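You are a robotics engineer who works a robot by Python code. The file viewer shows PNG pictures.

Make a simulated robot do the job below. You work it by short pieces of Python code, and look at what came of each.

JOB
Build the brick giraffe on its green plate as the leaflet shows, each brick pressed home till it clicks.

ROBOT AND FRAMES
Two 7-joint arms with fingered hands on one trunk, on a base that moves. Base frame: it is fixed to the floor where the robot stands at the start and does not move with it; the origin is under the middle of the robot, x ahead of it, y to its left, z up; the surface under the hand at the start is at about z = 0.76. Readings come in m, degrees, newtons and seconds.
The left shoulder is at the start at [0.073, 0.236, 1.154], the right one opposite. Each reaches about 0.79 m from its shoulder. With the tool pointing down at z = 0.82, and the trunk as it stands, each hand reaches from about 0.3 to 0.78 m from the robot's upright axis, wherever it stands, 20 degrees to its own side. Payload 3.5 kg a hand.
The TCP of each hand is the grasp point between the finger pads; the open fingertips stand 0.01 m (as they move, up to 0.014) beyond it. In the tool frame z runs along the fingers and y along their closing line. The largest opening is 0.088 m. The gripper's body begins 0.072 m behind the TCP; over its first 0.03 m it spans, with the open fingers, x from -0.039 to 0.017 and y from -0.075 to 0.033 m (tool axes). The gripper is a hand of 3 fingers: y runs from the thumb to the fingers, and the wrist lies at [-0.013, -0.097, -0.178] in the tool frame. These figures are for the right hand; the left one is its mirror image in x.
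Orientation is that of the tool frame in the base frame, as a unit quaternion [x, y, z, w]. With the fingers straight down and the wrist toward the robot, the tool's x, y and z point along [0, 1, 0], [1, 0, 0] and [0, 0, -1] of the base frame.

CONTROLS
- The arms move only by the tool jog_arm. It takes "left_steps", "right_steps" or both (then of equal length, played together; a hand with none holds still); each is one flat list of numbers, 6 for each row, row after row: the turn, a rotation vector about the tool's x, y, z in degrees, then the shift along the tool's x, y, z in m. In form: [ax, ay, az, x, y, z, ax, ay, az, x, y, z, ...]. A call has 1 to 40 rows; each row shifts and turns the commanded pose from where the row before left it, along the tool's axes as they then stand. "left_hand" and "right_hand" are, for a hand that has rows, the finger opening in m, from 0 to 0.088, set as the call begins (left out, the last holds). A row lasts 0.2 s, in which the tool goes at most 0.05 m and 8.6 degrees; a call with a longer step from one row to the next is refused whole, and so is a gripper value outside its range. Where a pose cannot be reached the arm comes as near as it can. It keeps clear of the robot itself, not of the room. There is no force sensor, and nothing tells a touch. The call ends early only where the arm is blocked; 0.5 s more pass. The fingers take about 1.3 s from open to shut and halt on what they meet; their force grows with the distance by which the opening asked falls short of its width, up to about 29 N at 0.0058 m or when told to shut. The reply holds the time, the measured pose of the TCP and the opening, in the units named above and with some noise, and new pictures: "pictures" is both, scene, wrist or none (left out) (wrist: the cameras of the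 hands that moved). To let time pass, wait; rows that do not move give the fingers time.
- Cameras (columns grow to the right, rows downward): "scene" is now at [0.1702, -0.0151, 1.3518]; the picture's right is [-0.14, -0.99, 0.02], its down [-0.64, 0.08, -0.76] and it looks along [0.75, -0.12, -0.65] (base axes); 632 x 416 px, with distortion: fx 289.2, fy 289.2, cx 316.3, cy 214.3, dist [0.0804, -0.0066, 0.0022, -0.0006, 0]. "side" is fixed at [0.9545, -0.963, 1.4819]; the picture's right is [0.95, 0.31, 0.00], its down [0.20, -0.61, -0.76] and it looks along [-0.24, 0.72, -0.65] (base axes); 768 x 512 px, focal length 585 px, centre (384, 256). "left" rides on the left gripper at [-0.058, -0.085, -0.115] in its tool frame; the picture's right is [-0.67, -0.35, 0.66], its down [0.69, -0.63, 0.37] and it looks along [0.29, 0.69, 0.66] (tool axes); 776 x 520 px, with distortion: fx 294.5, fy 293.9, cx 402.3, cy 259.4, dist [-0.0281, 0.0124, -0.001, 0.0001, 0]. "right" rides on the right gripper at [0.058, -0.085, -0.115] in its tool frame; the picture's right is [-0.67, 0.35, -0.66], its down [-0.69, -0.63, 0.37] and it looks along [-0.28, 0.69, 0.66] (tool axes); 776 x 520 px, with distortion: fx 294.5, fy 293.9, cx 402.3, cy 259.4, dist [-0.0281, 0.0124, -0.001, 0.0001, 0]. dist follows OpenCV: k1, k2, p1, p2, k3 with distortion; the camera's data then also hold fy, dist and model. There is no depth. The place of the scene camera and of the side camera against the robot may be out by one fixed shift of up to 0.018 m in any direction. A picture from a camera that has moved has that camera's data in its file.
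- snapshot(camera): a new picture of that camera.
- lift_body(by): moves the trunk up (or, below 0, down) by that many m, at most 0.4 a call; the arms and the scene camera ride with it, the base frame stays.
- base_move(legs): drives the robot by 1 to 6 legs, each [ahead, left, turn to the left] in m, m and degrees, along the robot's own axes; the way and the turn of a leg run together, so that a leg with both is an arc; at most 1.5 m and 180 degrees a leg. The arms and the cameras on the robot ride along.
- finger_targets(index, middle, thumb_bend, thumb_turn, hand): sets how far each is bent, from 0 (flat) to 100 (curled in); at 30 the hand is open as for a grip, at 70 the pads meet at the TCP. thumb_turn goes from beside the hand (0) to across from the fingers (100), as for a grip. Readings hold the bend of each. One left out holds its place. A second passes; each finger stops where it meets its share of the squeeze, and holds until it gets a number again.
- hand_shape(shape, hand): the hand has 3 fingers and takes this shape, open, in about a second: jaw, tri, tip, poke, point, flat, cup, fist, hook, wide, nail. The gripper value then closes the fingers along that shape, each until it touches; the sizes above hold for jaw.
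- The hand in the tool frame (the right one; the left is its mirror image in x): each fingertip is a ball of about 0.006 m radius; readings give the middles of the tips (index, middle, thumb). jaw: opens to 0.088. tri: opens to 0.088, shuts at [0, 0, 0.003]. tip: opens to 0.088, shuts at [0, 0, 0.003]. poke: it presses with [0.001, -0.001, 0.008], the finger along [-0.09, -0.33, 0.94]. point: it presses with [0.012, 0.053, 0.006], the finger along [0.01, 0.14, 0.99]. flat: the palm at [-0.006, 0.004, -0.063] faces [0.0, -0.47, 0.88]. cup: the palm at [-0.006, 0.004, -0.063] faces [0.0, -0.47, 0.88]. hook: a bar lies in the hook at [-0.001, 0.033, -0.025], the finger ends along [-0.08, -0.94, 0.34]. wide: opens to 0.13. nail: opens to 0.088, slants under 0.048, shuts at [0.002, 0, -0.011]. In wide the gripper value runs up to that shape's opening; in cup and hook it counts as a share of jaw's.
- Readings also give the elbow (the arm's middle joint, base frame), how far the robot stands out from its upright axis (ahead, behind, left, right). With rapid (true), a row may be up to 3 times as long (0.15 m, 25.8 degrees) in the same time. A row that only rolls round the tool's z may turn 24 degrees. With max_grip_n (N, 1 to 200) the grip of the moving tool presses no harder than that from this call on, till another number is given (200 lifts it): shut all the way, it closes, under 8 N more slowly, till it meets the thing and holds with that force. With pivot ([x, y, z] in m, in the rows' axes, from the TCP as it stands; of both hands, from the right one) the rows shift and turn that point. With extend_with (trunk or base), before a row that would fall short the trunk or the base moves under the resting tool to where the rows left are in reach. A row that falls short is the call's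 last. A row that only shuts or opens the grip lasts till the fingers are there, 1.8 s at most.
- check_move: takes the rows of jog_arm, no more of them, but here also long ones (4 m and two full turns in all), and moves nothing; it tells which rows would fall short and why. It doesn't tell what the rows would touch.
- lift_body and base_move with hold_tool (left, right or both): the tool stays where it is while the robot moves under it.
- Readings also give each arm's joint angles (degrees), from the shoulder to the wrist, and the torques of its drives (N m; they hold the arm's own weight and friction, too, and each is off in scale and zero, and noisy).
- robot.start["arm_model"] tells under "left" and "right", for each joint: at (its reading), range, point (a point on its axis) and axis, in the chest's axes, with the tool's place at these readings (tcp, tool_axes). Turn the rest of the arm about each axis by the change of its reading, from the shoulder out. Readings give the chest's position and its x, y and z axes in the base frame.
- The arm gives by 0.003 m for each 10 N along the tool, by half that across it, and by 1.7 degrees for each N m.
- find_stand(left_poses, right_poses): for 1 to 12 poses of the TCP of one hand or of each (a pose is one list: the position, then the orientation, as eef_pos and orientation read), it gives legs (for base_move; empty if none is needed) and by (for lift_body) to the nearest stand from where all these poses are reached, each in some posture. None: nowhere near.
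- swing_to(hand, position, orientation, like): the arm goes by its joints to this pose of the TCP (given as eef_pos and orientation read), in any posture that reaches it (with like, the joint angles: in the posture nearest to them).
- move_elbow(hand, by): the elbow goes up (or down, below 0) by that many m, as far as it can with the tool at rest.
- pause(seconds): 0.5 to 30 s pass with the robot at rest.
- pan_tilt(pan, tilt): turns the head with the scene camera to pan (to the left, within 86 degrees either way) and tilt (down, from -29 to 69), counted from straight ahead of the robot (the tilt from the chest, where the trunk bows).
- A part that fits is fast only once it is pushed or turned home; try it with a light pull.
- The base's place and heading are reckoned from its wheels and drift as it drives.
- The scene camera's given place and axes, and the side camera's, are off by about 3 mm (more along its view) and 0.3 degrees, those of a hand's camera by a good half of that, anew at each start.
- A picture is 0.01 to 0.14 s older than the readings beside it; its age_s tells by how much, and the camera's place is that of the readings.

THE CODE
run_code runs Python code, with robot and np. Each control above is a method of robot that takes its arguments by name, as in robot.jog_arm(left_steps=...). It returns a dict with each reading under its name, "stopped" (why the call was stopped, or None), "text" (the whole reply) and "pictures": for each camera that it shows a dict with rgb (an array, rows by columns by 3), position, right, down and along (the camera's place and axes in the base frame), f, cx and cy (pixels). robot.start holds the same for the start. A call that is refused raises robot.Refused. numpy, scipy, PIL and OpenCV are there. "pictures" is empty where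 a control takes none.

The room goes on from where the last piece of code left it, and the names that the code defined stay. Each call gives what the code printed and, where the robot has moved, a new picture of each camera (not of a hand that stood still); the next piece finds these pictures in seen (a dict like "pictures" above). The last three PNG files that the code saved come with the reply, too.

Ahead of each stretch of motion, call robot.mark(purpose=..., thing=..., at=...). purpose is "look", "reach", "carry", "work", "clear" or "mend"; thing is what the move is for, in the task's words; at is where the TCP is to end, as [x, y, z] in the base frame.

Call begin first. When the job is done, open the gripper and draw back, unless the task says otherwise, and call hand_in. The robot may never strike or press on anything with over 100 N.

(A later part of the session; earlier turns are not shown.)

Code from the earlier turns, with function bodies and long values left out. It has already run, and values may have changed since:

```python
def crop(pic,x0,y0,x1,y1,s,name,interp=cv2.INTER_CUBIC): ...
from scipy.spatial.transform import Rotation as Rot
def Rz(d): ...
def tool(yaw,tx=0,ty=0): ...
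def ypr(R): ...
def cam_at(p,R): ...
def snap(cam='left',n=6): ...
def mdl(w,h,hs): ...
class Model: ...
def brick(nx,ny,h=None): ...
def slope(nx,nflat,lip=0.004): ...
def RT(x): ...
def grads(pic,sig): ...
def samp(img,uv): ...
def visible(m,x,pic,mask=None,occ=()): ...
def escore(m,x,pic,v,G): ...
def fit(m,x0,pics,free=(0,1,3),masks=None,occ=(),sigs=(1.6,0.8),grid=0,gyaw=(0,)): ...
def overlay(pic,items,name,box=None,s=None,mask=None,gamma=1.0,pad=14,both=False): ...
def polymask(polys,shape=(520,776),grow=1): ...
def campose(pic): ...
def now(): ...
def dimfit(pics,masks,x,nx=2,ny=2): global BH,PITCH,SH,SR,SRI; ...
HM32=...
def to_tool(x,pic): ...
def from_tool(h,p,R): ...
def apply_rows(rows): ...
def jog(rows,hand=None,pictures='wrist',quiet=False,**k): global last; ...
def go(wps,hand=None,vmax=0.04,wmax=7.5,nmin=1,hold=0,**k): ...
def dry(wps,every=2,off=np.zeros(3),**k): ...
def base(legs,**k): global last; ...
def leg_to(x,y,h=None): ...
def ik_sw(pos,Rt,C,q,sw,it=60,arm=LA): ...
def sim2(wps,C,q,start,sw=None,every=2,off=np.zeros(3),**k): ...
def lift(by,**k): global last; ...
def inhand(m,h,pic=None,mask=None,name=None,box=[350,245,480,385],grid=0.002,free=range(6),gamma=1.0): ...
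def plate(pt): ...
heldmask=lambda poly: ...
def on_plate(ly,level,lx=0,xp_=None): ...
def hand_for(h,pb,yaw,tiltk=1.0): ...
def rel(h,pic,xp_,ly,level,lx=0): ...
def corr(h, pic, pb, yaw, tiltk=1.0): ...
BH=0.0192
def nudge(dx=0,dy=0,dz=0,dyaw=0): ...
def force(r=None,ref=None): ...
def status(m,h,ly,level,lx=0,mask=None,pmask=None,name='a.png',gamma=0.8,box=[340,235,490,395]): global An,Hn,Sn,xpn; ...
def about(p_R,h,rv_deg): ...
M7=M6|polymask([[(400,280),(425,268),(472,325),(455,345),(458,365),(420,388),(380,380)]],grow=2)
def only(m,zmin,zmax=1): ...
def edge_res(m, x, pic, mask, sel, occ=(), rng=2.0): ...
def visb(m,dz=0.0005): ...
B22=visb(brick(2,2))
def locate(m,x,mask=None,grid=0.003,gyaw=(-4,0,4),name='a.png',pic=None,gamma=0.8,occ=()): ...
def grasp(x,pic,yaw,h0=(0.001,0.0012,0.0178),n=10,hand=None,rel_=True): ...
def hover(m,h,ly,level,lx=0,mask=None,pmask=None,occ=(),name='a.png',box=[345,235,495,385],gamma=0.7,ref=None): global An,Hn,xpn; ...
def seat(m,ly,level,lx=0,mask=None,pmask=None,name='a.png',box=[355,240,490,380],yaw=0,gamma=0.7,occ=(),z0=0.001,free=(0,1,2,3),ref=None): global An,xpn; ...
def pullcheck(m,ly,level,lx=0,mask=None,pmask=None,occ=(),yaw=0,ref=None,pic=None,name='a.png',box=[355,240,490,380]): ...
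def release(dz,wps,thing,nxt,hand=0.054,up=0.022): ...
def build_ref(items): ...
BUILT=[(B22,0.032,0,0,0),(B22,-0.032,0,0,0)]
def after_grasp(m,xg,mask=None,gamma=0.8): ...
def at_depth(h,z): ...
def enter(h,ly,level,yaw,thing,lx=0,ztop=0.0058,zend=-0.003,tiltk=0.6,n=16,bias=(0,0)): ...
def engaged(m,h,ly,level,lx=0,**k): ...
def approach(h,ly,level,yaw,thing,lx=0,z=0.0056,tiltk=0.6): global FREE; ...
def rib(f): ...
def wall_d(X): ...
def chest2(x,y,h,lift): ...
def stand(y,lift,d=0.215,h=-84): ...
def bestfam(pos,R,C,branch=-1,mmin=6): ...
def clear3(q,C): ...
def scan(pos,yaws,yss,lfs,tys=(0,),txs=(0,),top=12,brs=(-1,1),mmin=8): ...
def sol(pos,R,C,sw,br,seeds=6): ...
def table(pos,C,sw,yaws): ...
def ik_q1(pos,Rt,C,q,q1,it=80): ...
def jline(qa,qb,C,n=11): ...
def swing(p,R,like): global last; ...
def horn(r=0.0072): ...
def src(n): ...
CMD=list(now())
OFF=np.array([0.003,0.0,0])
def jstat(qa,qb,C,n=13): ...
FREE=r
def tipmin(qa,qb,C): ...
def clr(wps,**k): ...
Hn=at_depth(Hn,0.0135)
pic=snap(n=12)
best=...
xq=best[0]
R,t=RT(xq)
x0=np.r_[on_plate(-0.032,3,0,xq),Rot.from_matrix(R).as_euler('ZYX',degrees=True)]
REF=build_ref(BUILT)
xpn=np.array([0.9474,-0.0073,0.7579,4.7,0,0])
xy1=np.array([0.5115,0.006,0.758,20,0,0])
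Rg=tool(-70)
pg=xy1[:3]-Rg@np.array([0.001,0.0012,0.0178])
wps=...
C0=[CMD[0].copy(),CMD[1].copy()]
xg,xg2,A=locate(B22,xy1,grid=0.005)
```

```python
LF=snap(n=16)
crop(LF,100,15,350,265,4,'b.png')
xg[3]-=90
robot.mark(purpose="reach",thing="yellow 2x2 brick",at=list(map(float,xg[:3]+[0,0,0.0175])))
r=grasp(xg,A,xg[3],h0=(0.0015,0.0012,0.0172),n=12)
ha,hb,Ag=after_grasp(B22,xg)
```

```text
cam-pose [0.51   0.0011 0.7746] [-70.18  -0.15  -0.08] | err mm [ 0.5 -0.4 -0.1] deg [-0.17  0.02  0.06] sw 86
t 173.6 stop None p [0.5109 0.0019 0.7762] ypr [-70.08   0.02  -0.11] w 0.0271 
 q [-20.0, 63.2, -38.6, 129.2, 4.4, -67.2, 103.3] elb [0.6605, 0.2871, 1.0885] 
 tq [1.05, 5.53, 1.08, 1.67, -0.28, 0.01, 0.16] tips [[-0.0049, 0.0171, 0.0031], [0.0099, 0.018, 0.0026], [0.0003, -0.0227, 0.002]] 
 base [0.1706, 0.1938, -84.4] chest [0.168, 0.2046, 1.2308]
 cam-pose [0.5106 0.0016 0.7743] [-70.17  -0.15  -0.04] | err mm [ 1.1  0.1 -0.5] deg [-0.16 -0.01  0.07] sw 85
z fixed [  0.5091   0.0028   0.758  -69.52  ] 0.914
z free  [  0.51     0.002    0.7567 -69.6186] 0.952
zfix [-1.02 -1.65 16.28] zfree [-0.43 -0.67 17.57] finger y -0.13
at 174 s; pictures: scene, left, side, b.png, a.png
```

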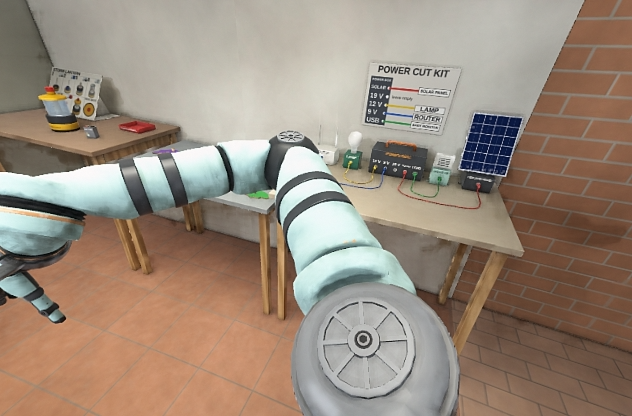

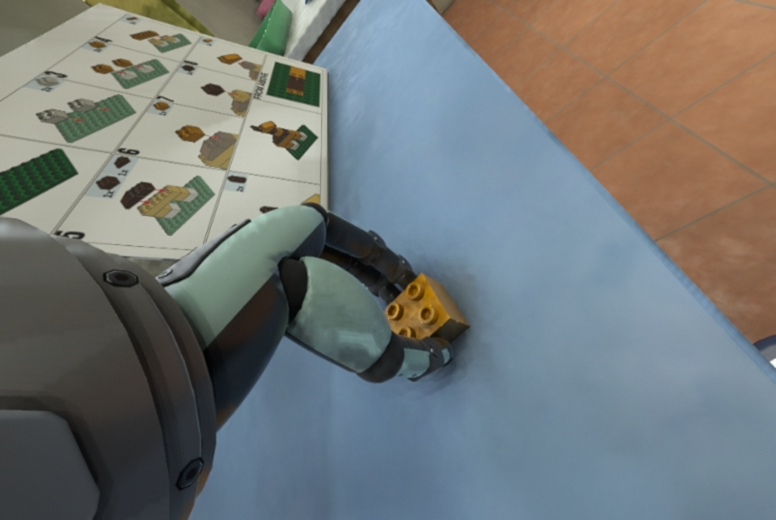

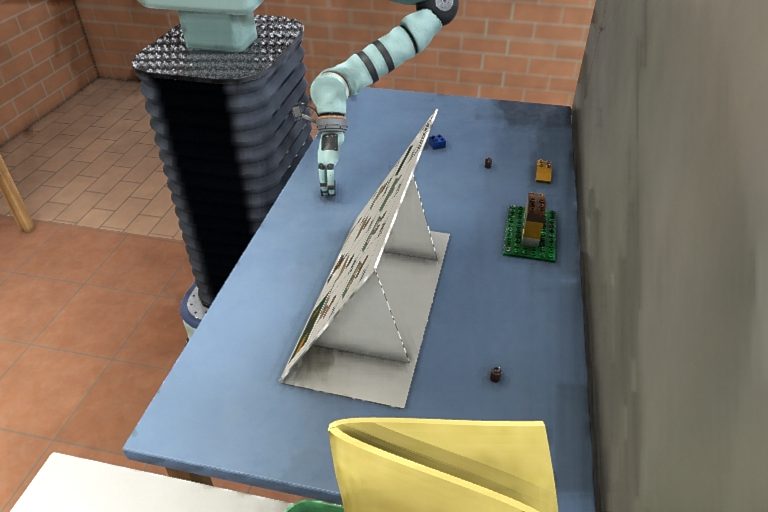

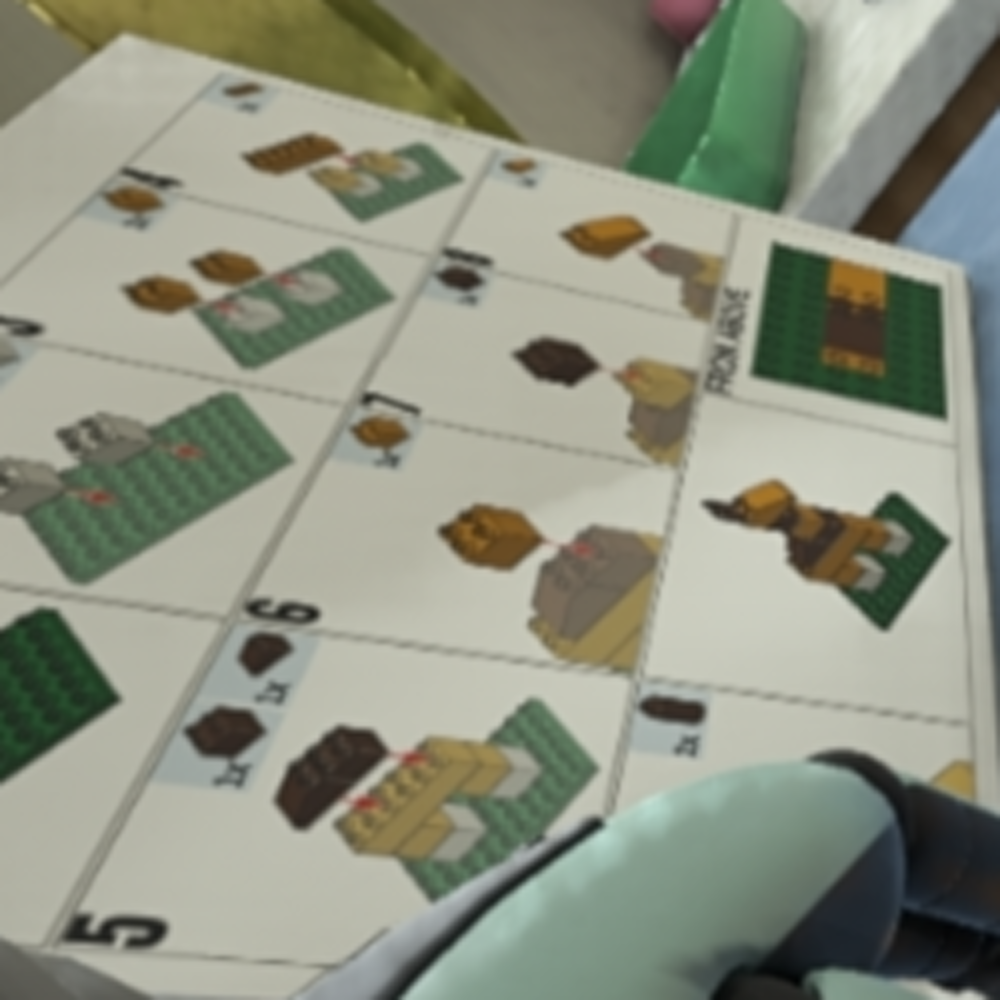

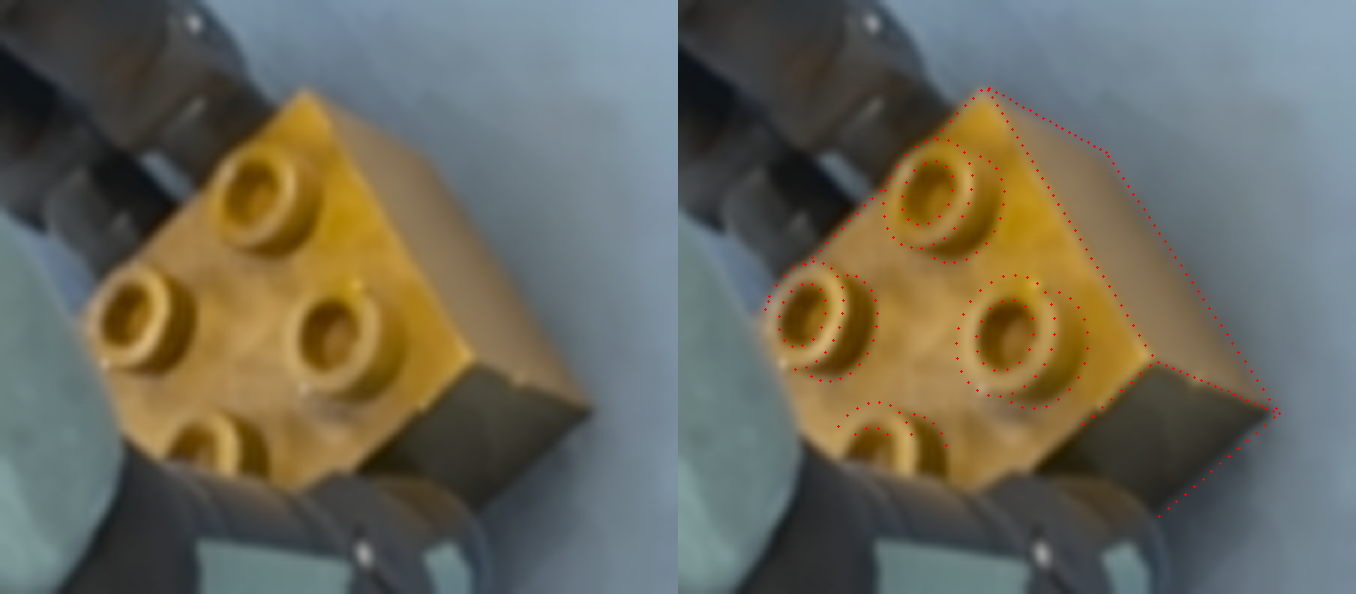

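```python
xp=xpn.copy();H=at_depth(hb,0.0175)
pb=on_plate(-0.032,4,0,xpn);ph,Rh=hand_for(H,pb+[0,0,0.011],xpn[3],0.5);print(pb,ph,ypr(Rh))
wps=[(CMD[0]+[0.003,0.001,0.03],CMD[1]),(np.array([0.615,0.035,0.835]),tool(-52)),(np.array([0.76,0.075,0.85]),tool(-25)),(np.array([0.885,0.025,0.878]),tool(-5)),(ph+[-0.008,0.005,0.012],Rh),(ph,Rh)]
c,pp=clr(wps,vmax=0.04)
assert c.min()>0.02
robot.mark(purpose="carry",thing="yellow 2x2 brick",at=list(map(float,ph)))
r=go(wps,vmax=0.04)
h6=hover(B22,H,-0.032,4,ref=REF,box=[345,225,505,385])
```

```text
[ 0.95   -0.0392  0.8407] [ 0.9507 -0.0387  0.8692] [ 4.1527 -0.077  -0.0223]
clear [0.057 0.042 0.03 ] margin 7 end q [  5.  79. -23.  64.  66. -67. 105.] 15
t 177.7 stop None p [ 0.9525 -0.0396  0.8685] ypr [ 3.97 -0.08 -0.08] w 0.0253 
 q [3.5, 79.3, -21.2, 65.0, 66.1, -67.0, 105.1] elb [0.7052, 0.1859, 1.1634] 
 tq [5.76, 13.87, 3.42, -1.36, -0.21, -0.01, 0.14] tips [[-0.0057, 0.017, 0.0027], [0.0086, 0.0175, 0.003], [0.0005, -0.0218, 0.0025]] 
 base [0.1706, 0.1938, -84.4] chest [0.1694, 0.2049, 1.2327]
 cam-pose [ 0.9502 -0.0385  0.8684] [ 3.97 -0.12 -0.06] | err mm [-0.5  0.2 -0.8] deg [-0.04 -0.05 -0.18] sw 77
plate [ 0.9463 -0.0051  0.7578  4.89  ] 0.814
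inhand [-0.4   0.16 17.47] rot [89.26  0.16 -0.78] score 0.861
offset mm (plate axes) [ 1.25 -2.02 10.38] yaw/tilt [-0.18 -0.28 -0.85]
depth from grasp: inhand [-0.38  0.18 17.5 ] offset mm (plate axes) [ 1.27 -2.01 10.34] yaw/tilt [-0.18 -0.28 -0.85]
finger mid + 2.45: 0.18
at 178 s; pictures: scene, left, side, a.png
```

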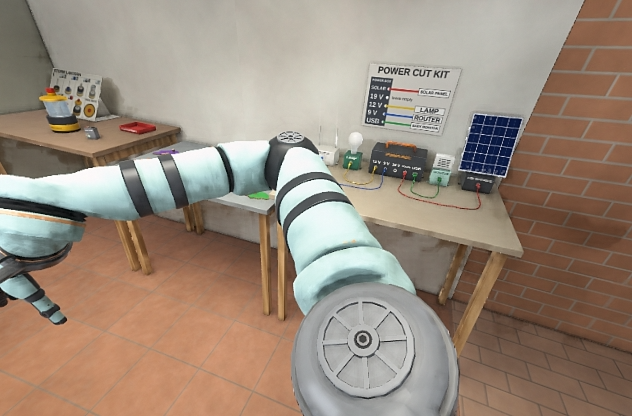

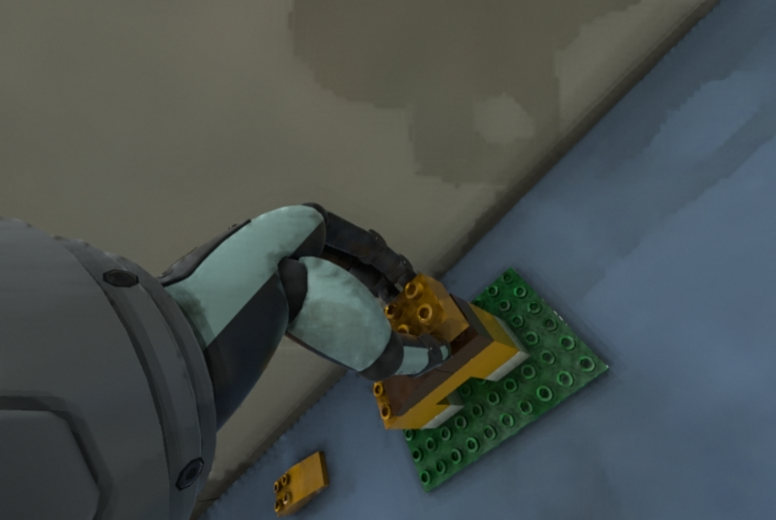

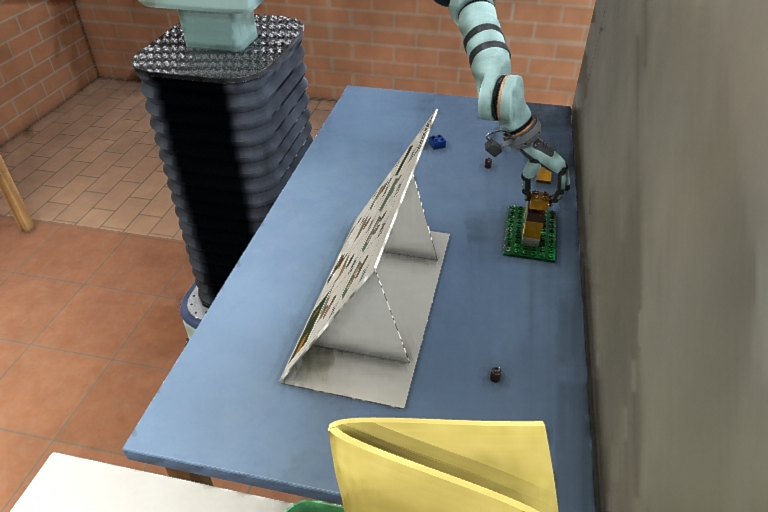

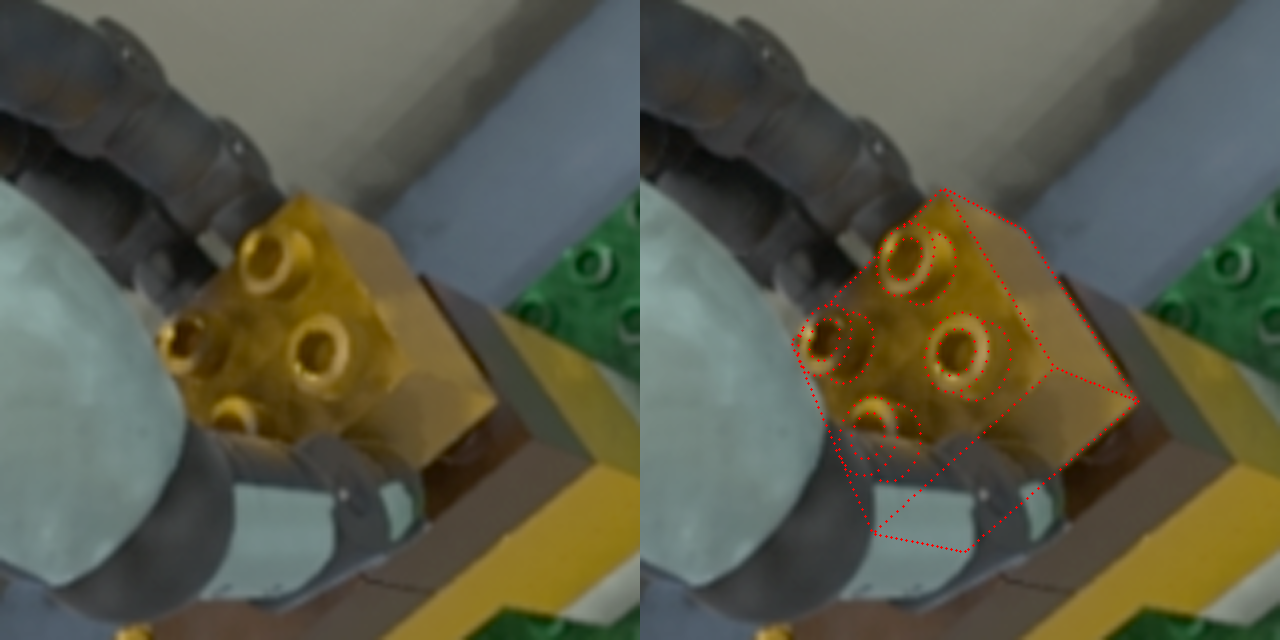

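```python
xp=xpn.copy()
approach(Hn,-0.0319,4,0,"yellow 2x2 brick")
h6=hover(B22,Hn,-0.032,4,ref=REF,box=[345,225,505,385])
```

```text
corr mm [-1.3646  1.8326 -4.7409] [4.3315 0.1487 0.5097]
t 178.5 stop None p [ 0.9487 -0.0366  0.8631] ypr [4.05 0.23 0.41] w 0.0253 
 q [3.6, 78.8, -21.5, 64.7, 66.1, -67.2, 104.8] elb [0.7063, 0.1874, 1.163] 
 tq [5.89, 13.44, 3.33, -1.09, -0.24, -0.02, 0.16] tips [[-0.0057, 0.017, 0.0027], [0.0086, 0.0175, 0.003], [0.0005, -0.0218, 0.0025]] 
 base [0.1706, 0.1939, -84.4] chest [0.1694, 0.2049, 1.2327]
 cam-pose [ 0.95   -0.0364  0.8642] [3.9  0.18 0.49] | err mm [ 0.7  0.4 -0.2] deg [-0.02  0.03 -0.43] sw 77
plate [ 0.9477 -0.0055  0.7581  4.8546] 0.805
inhand [-0.62 -0.17 17.16] rot [89.15 -0.03 -0.96] score 0.878
offset mm (plate axes) [-0.52  0.56  6.15] yaw/tilt [-0.1   0.2  -0.47]
depth from grasp: inhand [-0.47  0.06 17.5 ] offset mm (plate axes) [-0.3   0.71  5.81] yaw/tilt [-0.1   0.2  -0.47]
finger mid + 2.45: 0.18
at 179 s; pictures: scene, left, side, a.png
```

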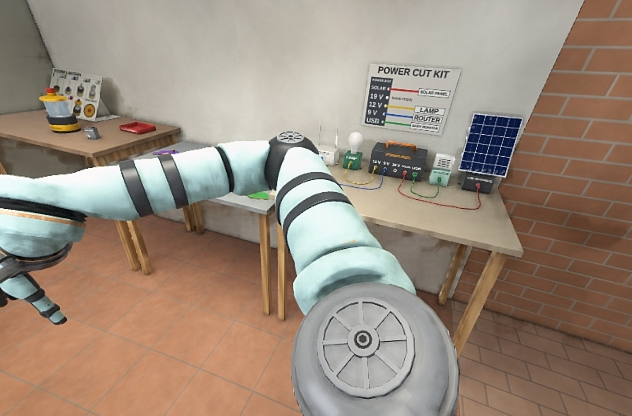

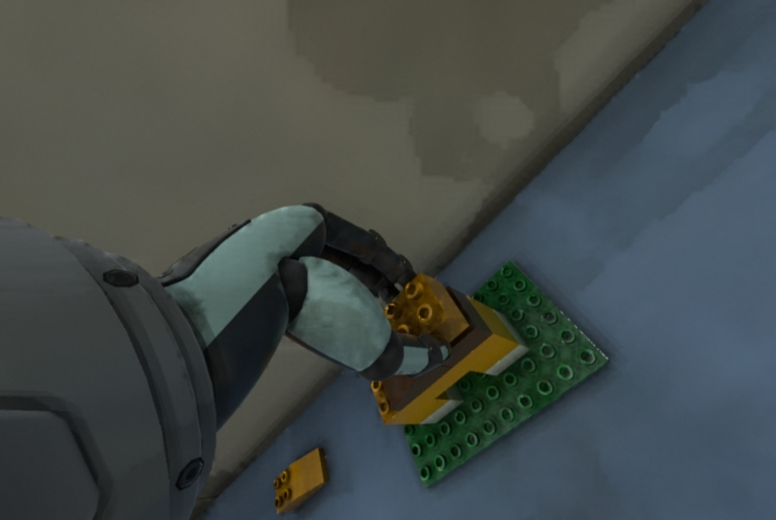

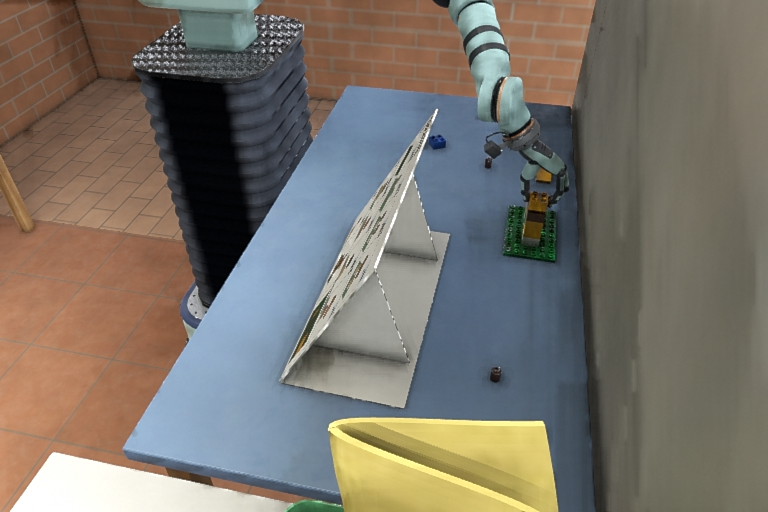

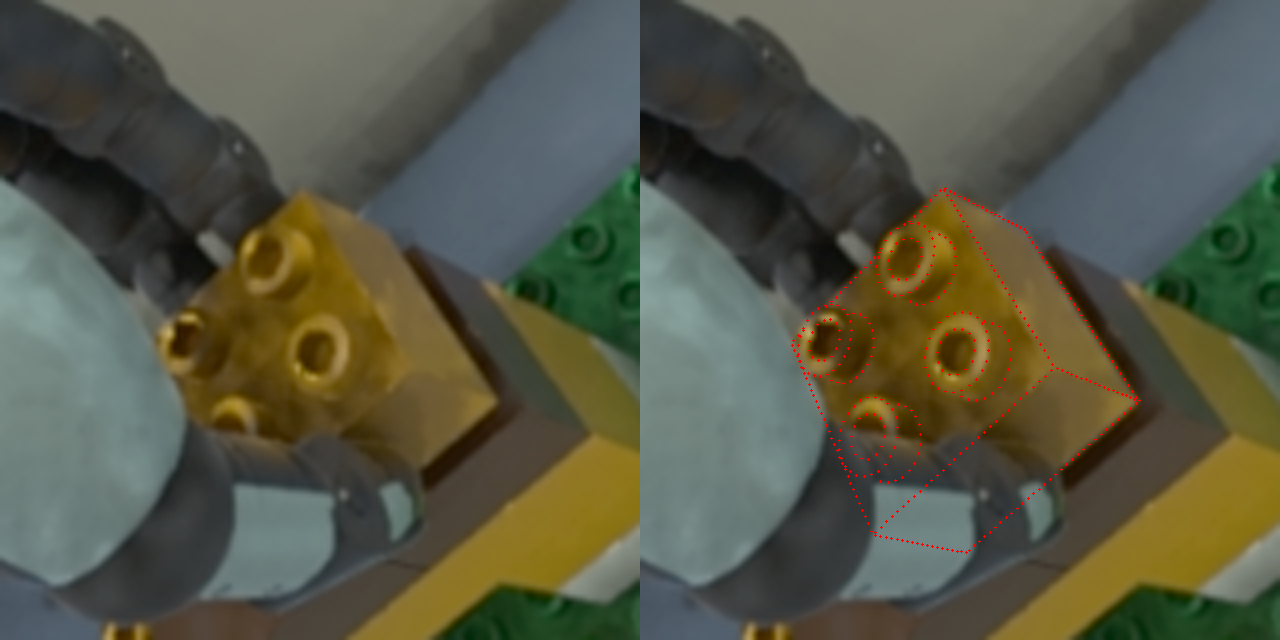

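```python
robot.mark(purpose="work",thing="yellow 2x2 brick",at=list(map(float,CMD[0]-[0,0,0.008])))
r=go([nudge(0.25,-0.45,-0.9,0.1),nudge(0.25,-0.45,-8,0.1)],vmax=0.003)
print('force',np.round(force(ref=FREE),1))
h6=engaged(B22,Hn,-0.032,4,ref=REF,box=[345,225,505,385])
```

```text
t 179.6 stop None p [ 0.9506 -0.0375  0.8592] ypr [4.46 0.22 0.58] w 0.0253 
 q [4.8, 77.5, -21.9, 62.9, 65.3, -67.2, 104.4] elb [0.7041, 0.1833, 1.1569] 
 tq [3.73, 10.23, 1.58, -1.07, 0.43, 0.02, 0.11] tips [[-0.0057, 0.017, 0.0027], [0.0086, 0.0175, 0.003], [0.0005, -0.0218, 0.0025]] 
 base [0.1706, 0.1938, -84.4] chest [0.1667, 0.205, 1.2317]
 cam-pose [ 0.9511 -0.0372  0.8595] [4.49 0.11 0.52] | err mm [1.5 0.1 3. ] deg [ 0.02 -0.04  0.06] sw 79
force [ 0.5 -1.   5.9]
plate [ 0.9484 -0.0055  0.7572  4.9979] 0.793
inhand [-0.33 -0.24 16.51] rot [89.59 -0.56 -0.71] score 0.866
offset mm (plate axes) [-0.39  0.03  3.01] yaw/tilt [-0.08  0.66 -0.19]
depth from grasp: inhand [ 0.11  0.4  17.5 ] offset mm (plate axes) [0.25 0.48 2.02] yaw/tilt [-0.08  0.66 -0.19]
finger mid + 2.45: 0.18
  if z=4.5: xy [-1.37 -0.64] in hand [-1.   -1.21 15.01]
  if z=3.5: xy [-0.72 -0.19] in hand [-0.55 -0.56 16.01]
  if z=2.5: xy [-0.06  0.26] in hand [-0.11  0.09 17.02]
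at 180 s; pictures: scene, left, side, a.png
```

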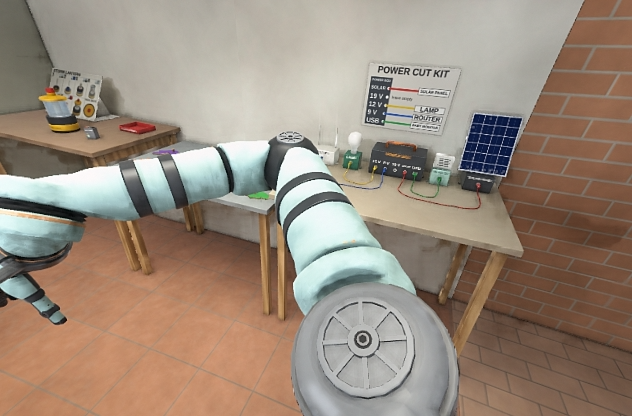

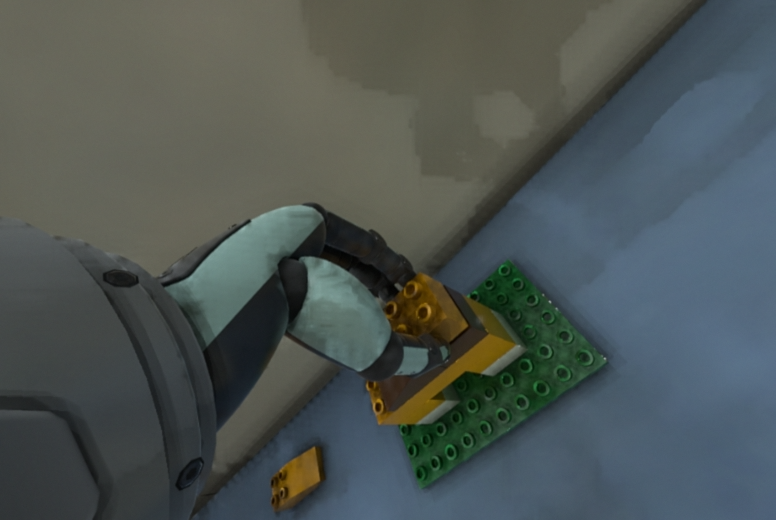

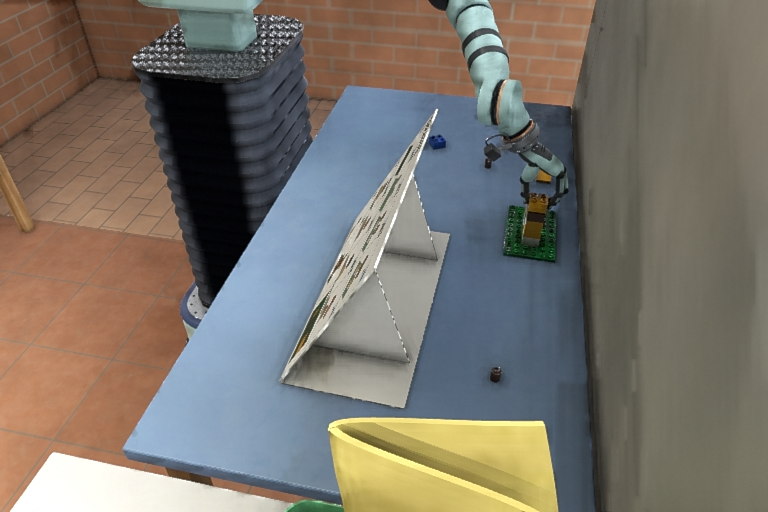

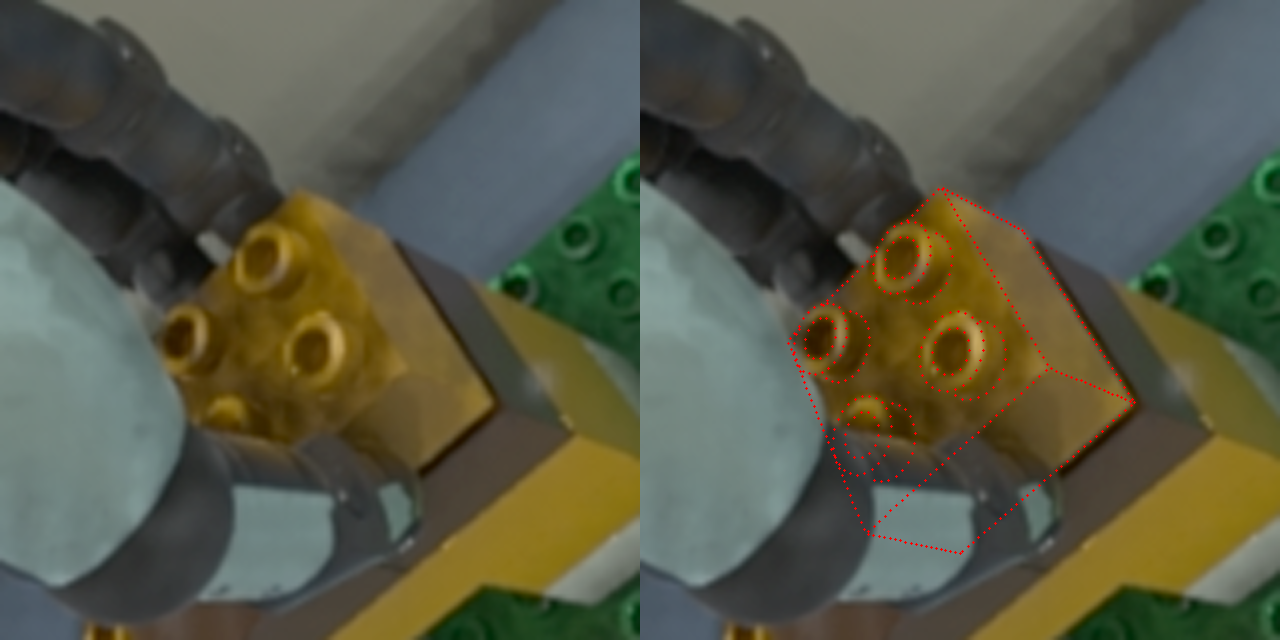

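```python
robot.mark(purpose="work",thing="yellow 2x2 brick",at=list(map(float,CMD[0]-[0,0,0.013])))
r=go([nudge(0,0,-13)],vmax=0.004,hand=0,max_grip_n=22,hold=1)
print('force',np.round(force(ref=FREE),1))
x0=seat(B22,-0.032,4,ref=REF,box=[345,225,505,385])
```

```text
t 180.8 stop None p [ 0.949  -0.0388  0.8546] ypr [ 4.46 -0.26  0.56] w 0.0225 
 q [5.8, 76.2, -22.5, 61.3, 63.8, -66.4, 103.9] elb [0.6996, 0.1789, 1.15] 
 tq [1.33, 1.58, -1.78, -0.5, 1.61, 0.34, -0.02] tips [[-0.0047, 0.0151, 0.0029], [0.0086, 0.0175, 0.003], [-0.0001, -0.0219, 0.0015]] 
 base [0.1706, 0.1939, -84.4] chest [0.1628, 0.2063, 1.2321]
 cam-pose [ 0.9481 -0.0372  0.8557] [ 4.39 -0.35  0.44] | err mm [-1.5  0.1 12.2] deg [-0.03 -0.5  -0.04] sw 79
force [-2.5  2.9 24. ]
plate [ 0.9459 -0.0053  0.7585  4.9547  0.      0.    ] 0.797
  top z [ 0.    0.   -0.38  0.    0.    0.  ] 0.635
  z+tilt [ 0.    0.   -0.17  0.   -1.05 -0.31] 0.691
  free [-0.45 -0.04  0.2   0.34 -0.6   0.09] 0.695
  in hand if seated [-0.1   0.47 14.37]
at 181 s; pictures: scene, left, side, a.png
```

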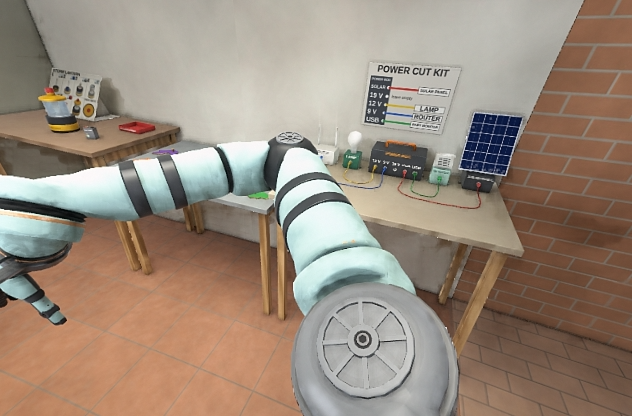

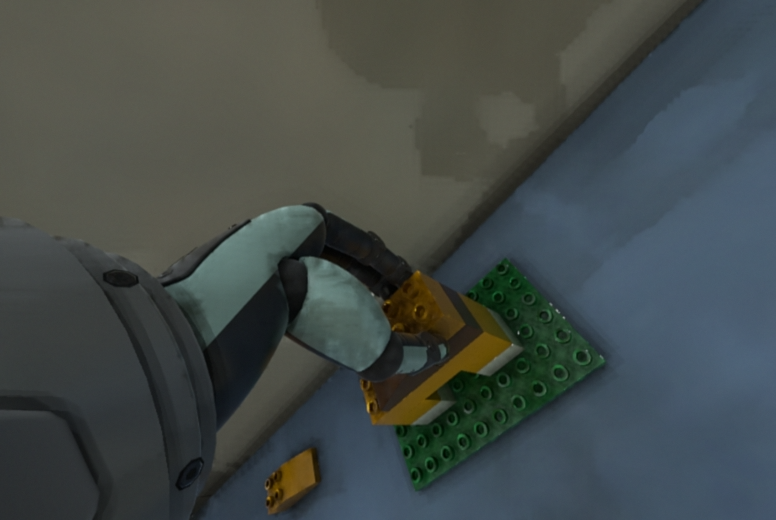

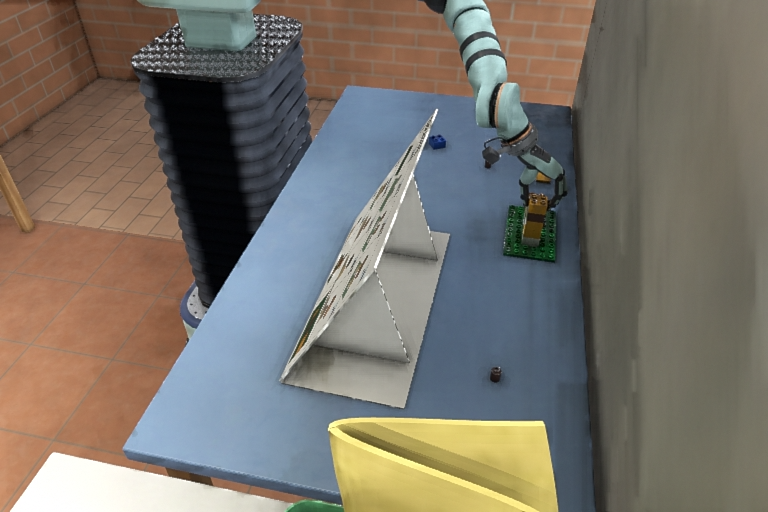

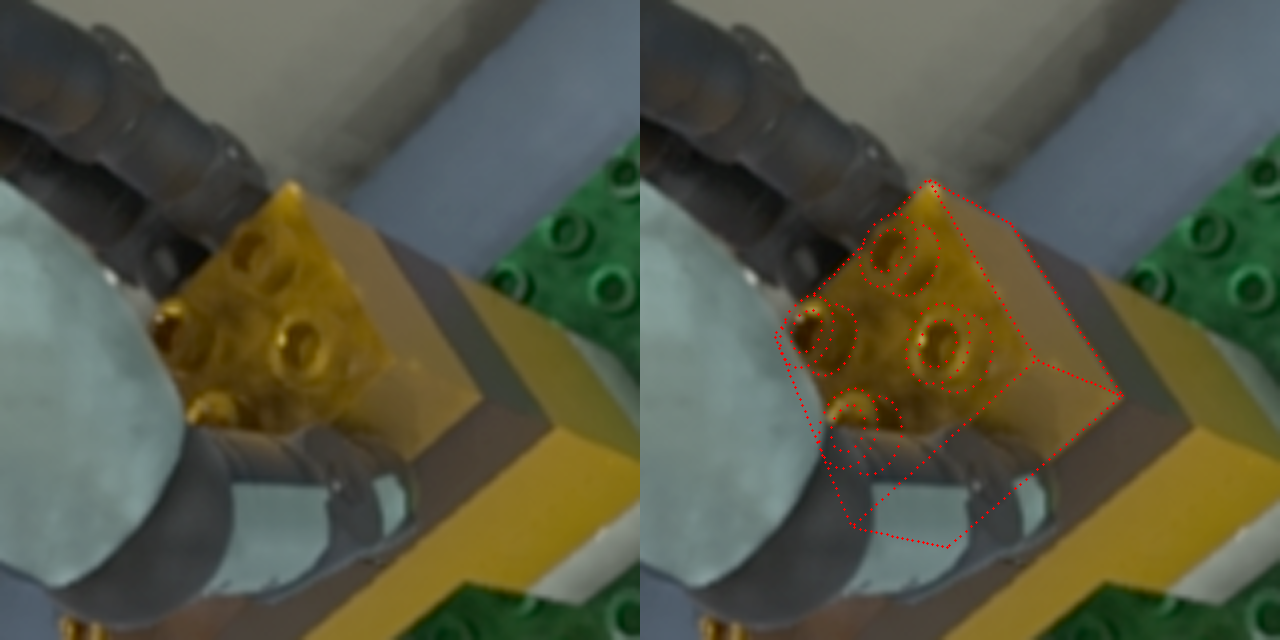

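```python
robot.mark(purpose="work",thing="yellow 2x2 brick",at=list(map(float,CMD[0]+[0,0,0.0165])))
r=go([nudge(0,0,16.5)],vmax=0.006,hand=0,max_grip_n=14)
print('force',np.round(force(ref=FREE),1))
def pullcheck2(m,ly,level,lx=0,yaw=0,mask=None,box=[345,225,505,385],name='a.png'):
    pic=snap(n=10);best=None
    for dz,rx in ((0,0),(0.0015,-1),(0.003,-2),(0.003,0)):
        x0=np.r_[on_plate(ly,level,lx,xpn)+[0,0,dz],xpn[3]+yaw,0,0]
        o=fit(REF,xpn+[0,0,dz,0,0,rx],pic,masks=M7,free=range(6),occ=[(m,x0)],sigs=(1.5,0.7))
        if best is None or o[1]>best[1]:best=o
    xq=best[0];print('plate rose mm %.1f'%((xq[2]-xpn[2])*1e3),xq,'%.3f'%best[1],'brick rose %.1f'%((on_plate(ly,level,lx,xq)-on_plate(ly,level,lx,xpn))[2]*1e3))
    R,t=RT(xq);x0=np.r_[on_plate(ly,level,lx,xq),Rot.from_matrix(R@Rz(yaw)).as_euler('ZYX',degrees=True)];mk_=HM32 if mask is None else mask
    for lab,mm,fr in (('top z',only(m,BH-1e-5),(2,)),('z+tilt',m,(2,4,5))):
        x,sc=fit(mm,x0,pic,masks=mk_,free=fr,sigs=(1.3,0.7));print(' ',lab,np.round((x-x0)*[1e3,1e3,1e3,1,1,1],2),'%.3f'%sc)
    overlay(pic,[(m,x0)],name,box=box,both=True,gamma=0.7);return xq
xq=pullcheck2(B22,-0.032,4)
```

```text
t 182.1 stop None p [ 0.9499 -0.0369  0.8597] ypr [4.62 0.3  0.5 ] w 0.023 
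 q [4.2, 77.8, -21.6, 63.6, 65.2, -67.3, 104.9] elb [0.7038, 0.187, 1.1572] 
 tq [6.54, 14.76, 3.77, -1.3, -0.21, -0.05, 0.14] tips [[-0.0047, 0.0151, 0.0029], [0.009, 0.018, 0.0041], [0.0001, -0.0218, 0.0017]] 
 base [0.1706, 0.1938, -84.4] chest [0.1699, 0.2041, 1.231]
 cam-pose [ 0.9517 -0.0366  0.8607] [4.33 0.1  0.58] | err mm [2.1 0.7 0.8] deg [ 0.07 -0.04 -0.1 ] sw 78
force [ 0.  -0.2 -2.5]
plate rose mm 2.8 [ 0.9482 -0.0062  0.7613  4.6265  0.7794 -1.0187] 0.797 brick rose 3.3
  top z [ 0.    0.   -0.86  0.    0.    0.  ] 0.755
  z+tilt [ 0.    0.   -0.62  0.   -0.46  0.39] 0.771
at 182 s; pictures: scene, right, left, side, a.png
```

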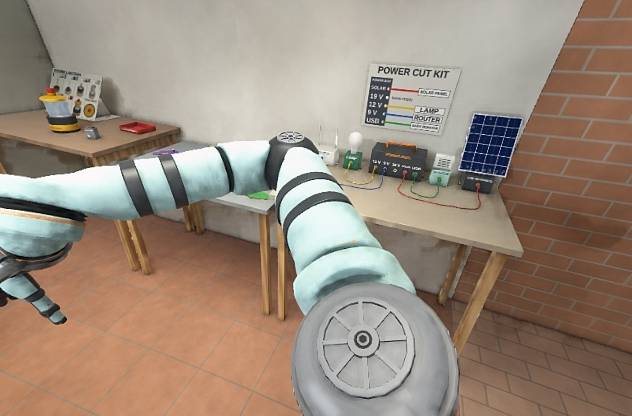

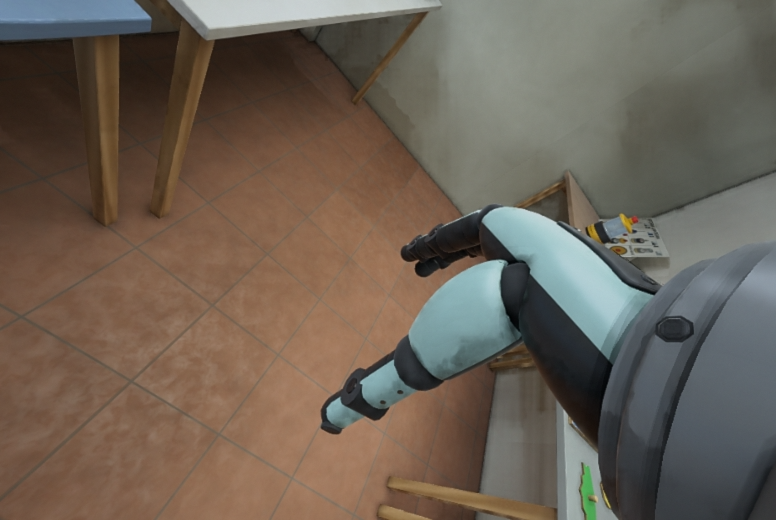

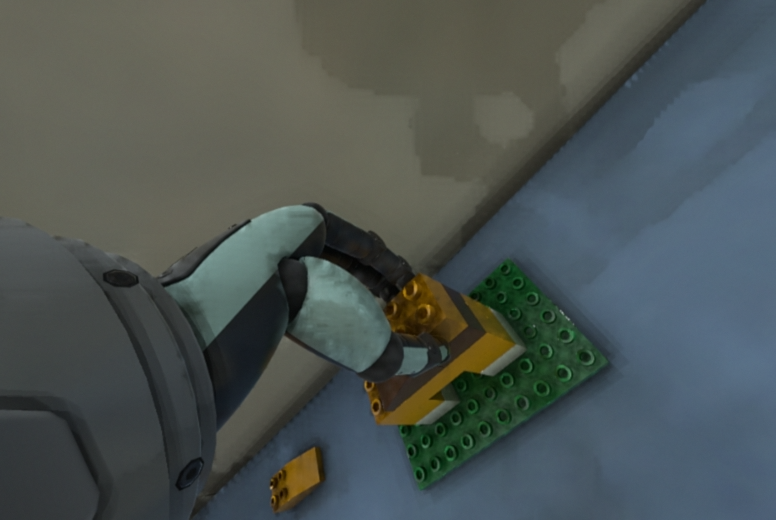

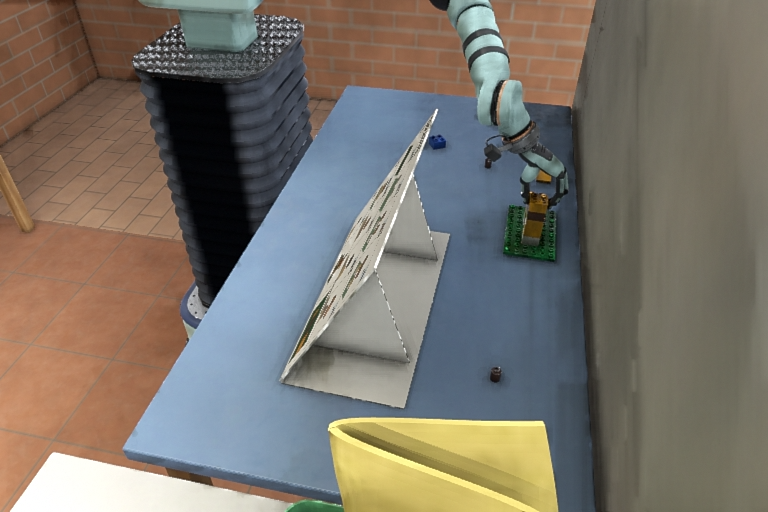

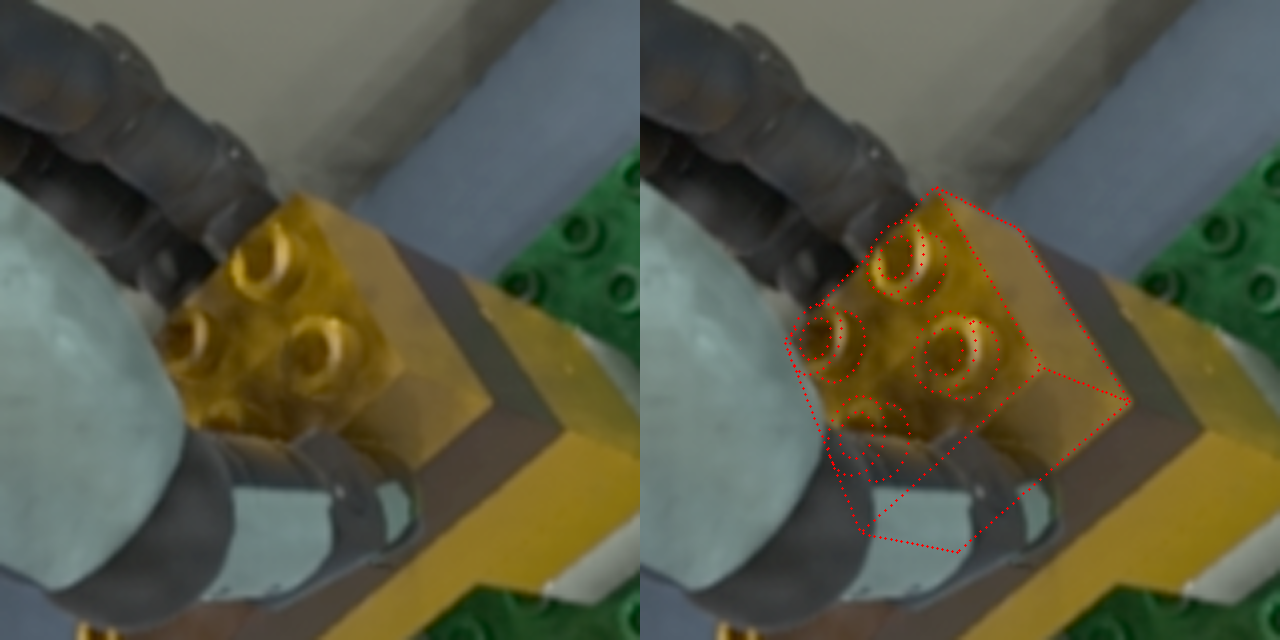

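```python
BUILT.append((B22,-0.032,4,0,0));REF=build_ref(BUILT)
xpn=np.array([0.947,-0.0058,0.758,4.7,0,0]);xp=xpn.copy()
scan([0.957,-0.518,0.775],[-57.5,32.5],[-0.45,-0.40,-0.35,-0.30],[0.08,0.14],top=30)
```

```text
y -0.45 lift 0.08 yaw 32 ty 0 tx 0 br -1 clr 0.067 sw -96 [ 56.  30. 138.  79. -54. -35.  11.] [0.067 0.057 0.083] [-128, 21]
y -0.40 lift 0.08 yaw 32 ty 0 tx 0 br -1 clr 0.056 sw -94 [ 58.  28. 136.  73. -69. -35.  28.] [0.056 0.057 0.083] [-128, 14]
y -0.45 lift 0.14 yaw 32 ty 0 tx 0 br -1 clr 0.052 sw -97 [ 46.  28. 139.  62. -71. -29.  33.] [0.052 0.057 0.083] [-129, 18]
y -0.45 lift 0.14 yaw 32 ty 0 tx 0 br 1 clr 0.051 sw -101 [  44.   26.  136.   62.   96.   31. -161.] [0.051 0.057 0.083] [-130, 17]
y -0.35 lift 0.08 yaw 32 ty 0 tx 0 br -1 clr 0.041 sw -85 [ 62.  31. 139.  65. -91. -32.  47.] [0.041 0.057 0.083] [-124, -85]
y -0.35 lift 0.08 yaw 32 ty 0 tx 0 br 1 clr 0.041 sw -89 [  61.   29.  136.   65.   75.   34. -151.] [0.041 0.057 0.083] [-125, -89]
y -0.45 lift 0.08 yaw 32 ty 0 tx 0 br 1 clr 0.041 sw 2 [  56.   85. -137.   79. -125.   35.  -32.] [0.041 0.057 0.083] [2, 22]
y -0.45 lift 0.08 yaw -57 ty 0 tx 0 br 1 clr 0.040 sw 2 [  8.  92. -93.  70.  77.  36.  30.] [0.04  0.076 0.099] [-15, 42]
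y -0.45 lift 0.08 yaw -57 ty 0 tx 0 br -1 clr 0.040 sw 1 [   8.   92.  -93.   70.  -85.  -36. -132.] [0.04  0.076 0.099] [-20, 38]
y -0.40 lift 0.08 yaw 32 ty 0 tx 0 br 1 clr 0.038 sw -129 [  41.   17.  107.   74.  105.   59. -164.] [0.038 0.057 0.083] [-129, 11]
y -0.40 lift 0.08 yaw -57 ty 0 tx 0 br 1 clr 0.038 sw 9 [ 16.  90. -94.  68.  76.  28.  35.] [0.038 0.076 0.099] [-9, 43]
y -0.40 lift 0.08 yaw -57 ty 0 tx 0 br -1 clr 0.038 sw 9 [  15.   90.  -93.   68.  -90.  -28. -131.] [0.038 0.076 0.099] [-13, 39]
y -0.40 lift 0.14 yaw 32 ty 0 tx 0 br 1 clr 0.037 sw -92 [  47.   29.  139.   54.   73.   30. -141.] [0.037 0.057 0.083] [-124, -92]
y -0.40 lift 0.14 yaw 32 ty 0 tx 0 br -1 clr 0.036 sw -96 [ 46.  28. 135.  54. -87. -32.  54.] [0.036 0.057 0.083] [-122, -96]
y -0.35 lift 0.08 yaw -57 ty 0 tx 0 br 1 clr 0.034 sw 13 [  27.   88. -101.   64.   74.   23.   42.] [0.034 0.076 0.099] [-2, 44]
y -0.35 lift 0.08 yaw -57 ty 0 tx 0 br -1 clr 0.034 sw 16 [  22.   88.  -94.   64.  -99.  -21. -126.] [0.034 0.076 0.099] [-8, 38]
y -0.45 lift 0.14 yaw -57 ty 0 tx 0 br 1 clr 0.032 sw 7 [  6.  78. -90.  53.  69.  32.  38.] [0.032 0.076 0.099] [-25, 36]
y -0.45 lift 0.14 yaw -57 ty 0 tx 0 br -1 clr 0.032 sw 2 [  10.   78.  -98.   52.  -89.  -34. -126.] [0.032 0.076 0.099] [-22, 36]
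y -0.30 lift 0.08 yaw -57 ty 0 tx 0 br 1 clr 0.029 sw 21 [ 30.  84. -98.  57.  58.  16.  60.] [0.029 0.076 0.099] [0, 33]
y -0.30 lift 0.08 yaw -57 ty 0 tx 0 br -1 clr 0.029 sw 20 [  31.   84.  -99.   57. -112.  -17. -113.] [0.029 0.076 0.099] [0, 33]
y -0.40 lift 0.14 yaw -57 ty 0 tx 0 br 1 clr 0.028 sw 10 [ 15.  75. -96.  49.  67.  28.  46.] [0.028 0.076 0.099] [-9, 31]
y -0.40 lift 0.14 yaw -57 ty 0 tx 0 br -1 clr 0.028 sw 8 [  16.   75.  -99.   49.  -97.  -29. -121.] [0.028 0.076 0.099] [-10, 33]
y -0.30 lift 0.08 yaw 32 ty 0 tx 0 br -1 clr 0.023 sw -82 [  62.   32.  138.   53. -108.  -37.   68.] [0.023 0.057 0.083] []
y -0.30 lift 0.08 yaw 32 ty 0 tx 0 br 1 clr 0.023 sw -86 [  60.   31.  135.   53.   58.   39. -134.] [0.023 0.057 0.083] []
y -0.35 lift 0.14 yaw -57 ty 0 tx 0 br 1 clr 0.021 sw 16 [ 21.  71. -97.  42.  56.  24.  60.] [0.021 0.076 0.099] []
y -0.35 lift 0.14 yaw -57 ty 0 tx 0 br -1 clr 0.021 sw 18 [  19.   71.  -94.   42. -115.  -23. -107.] [0.021 0.076 0.099] []
y -0.35 lift 0.14 yaw 32 ty 0 tx 0 br 1 clr 0.016 sw -92 [  46.   31.  136.   40.   55.   37. -122.] [0.016 0.057 0.083] []
y -0.35 lift 0.14 yaw 32 ty 0 tx 0 br -1 clr 0.015 sw -94 [  46.   31.  134.   40. -103.  -38.   76.] [0.015 0.057 0.083] []
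y -0.30 lift 0.14 yaw -57 ty 0 tx 0 br 1 clr 0.002 sw 15 [  27.   63. -105.   28.   41.   25.   80.] [0.002 0.076 0.099] []
y -0.30 lift 0.14 yaw -57 ty 0 tx 0 br -1 clr 0.002 sw 11 [  28.   63. -110.   28. -120.  -26.  -89.] [0.002 0.076 0.099] []
at 182 s; pictures: none, as the robot has not moved
```

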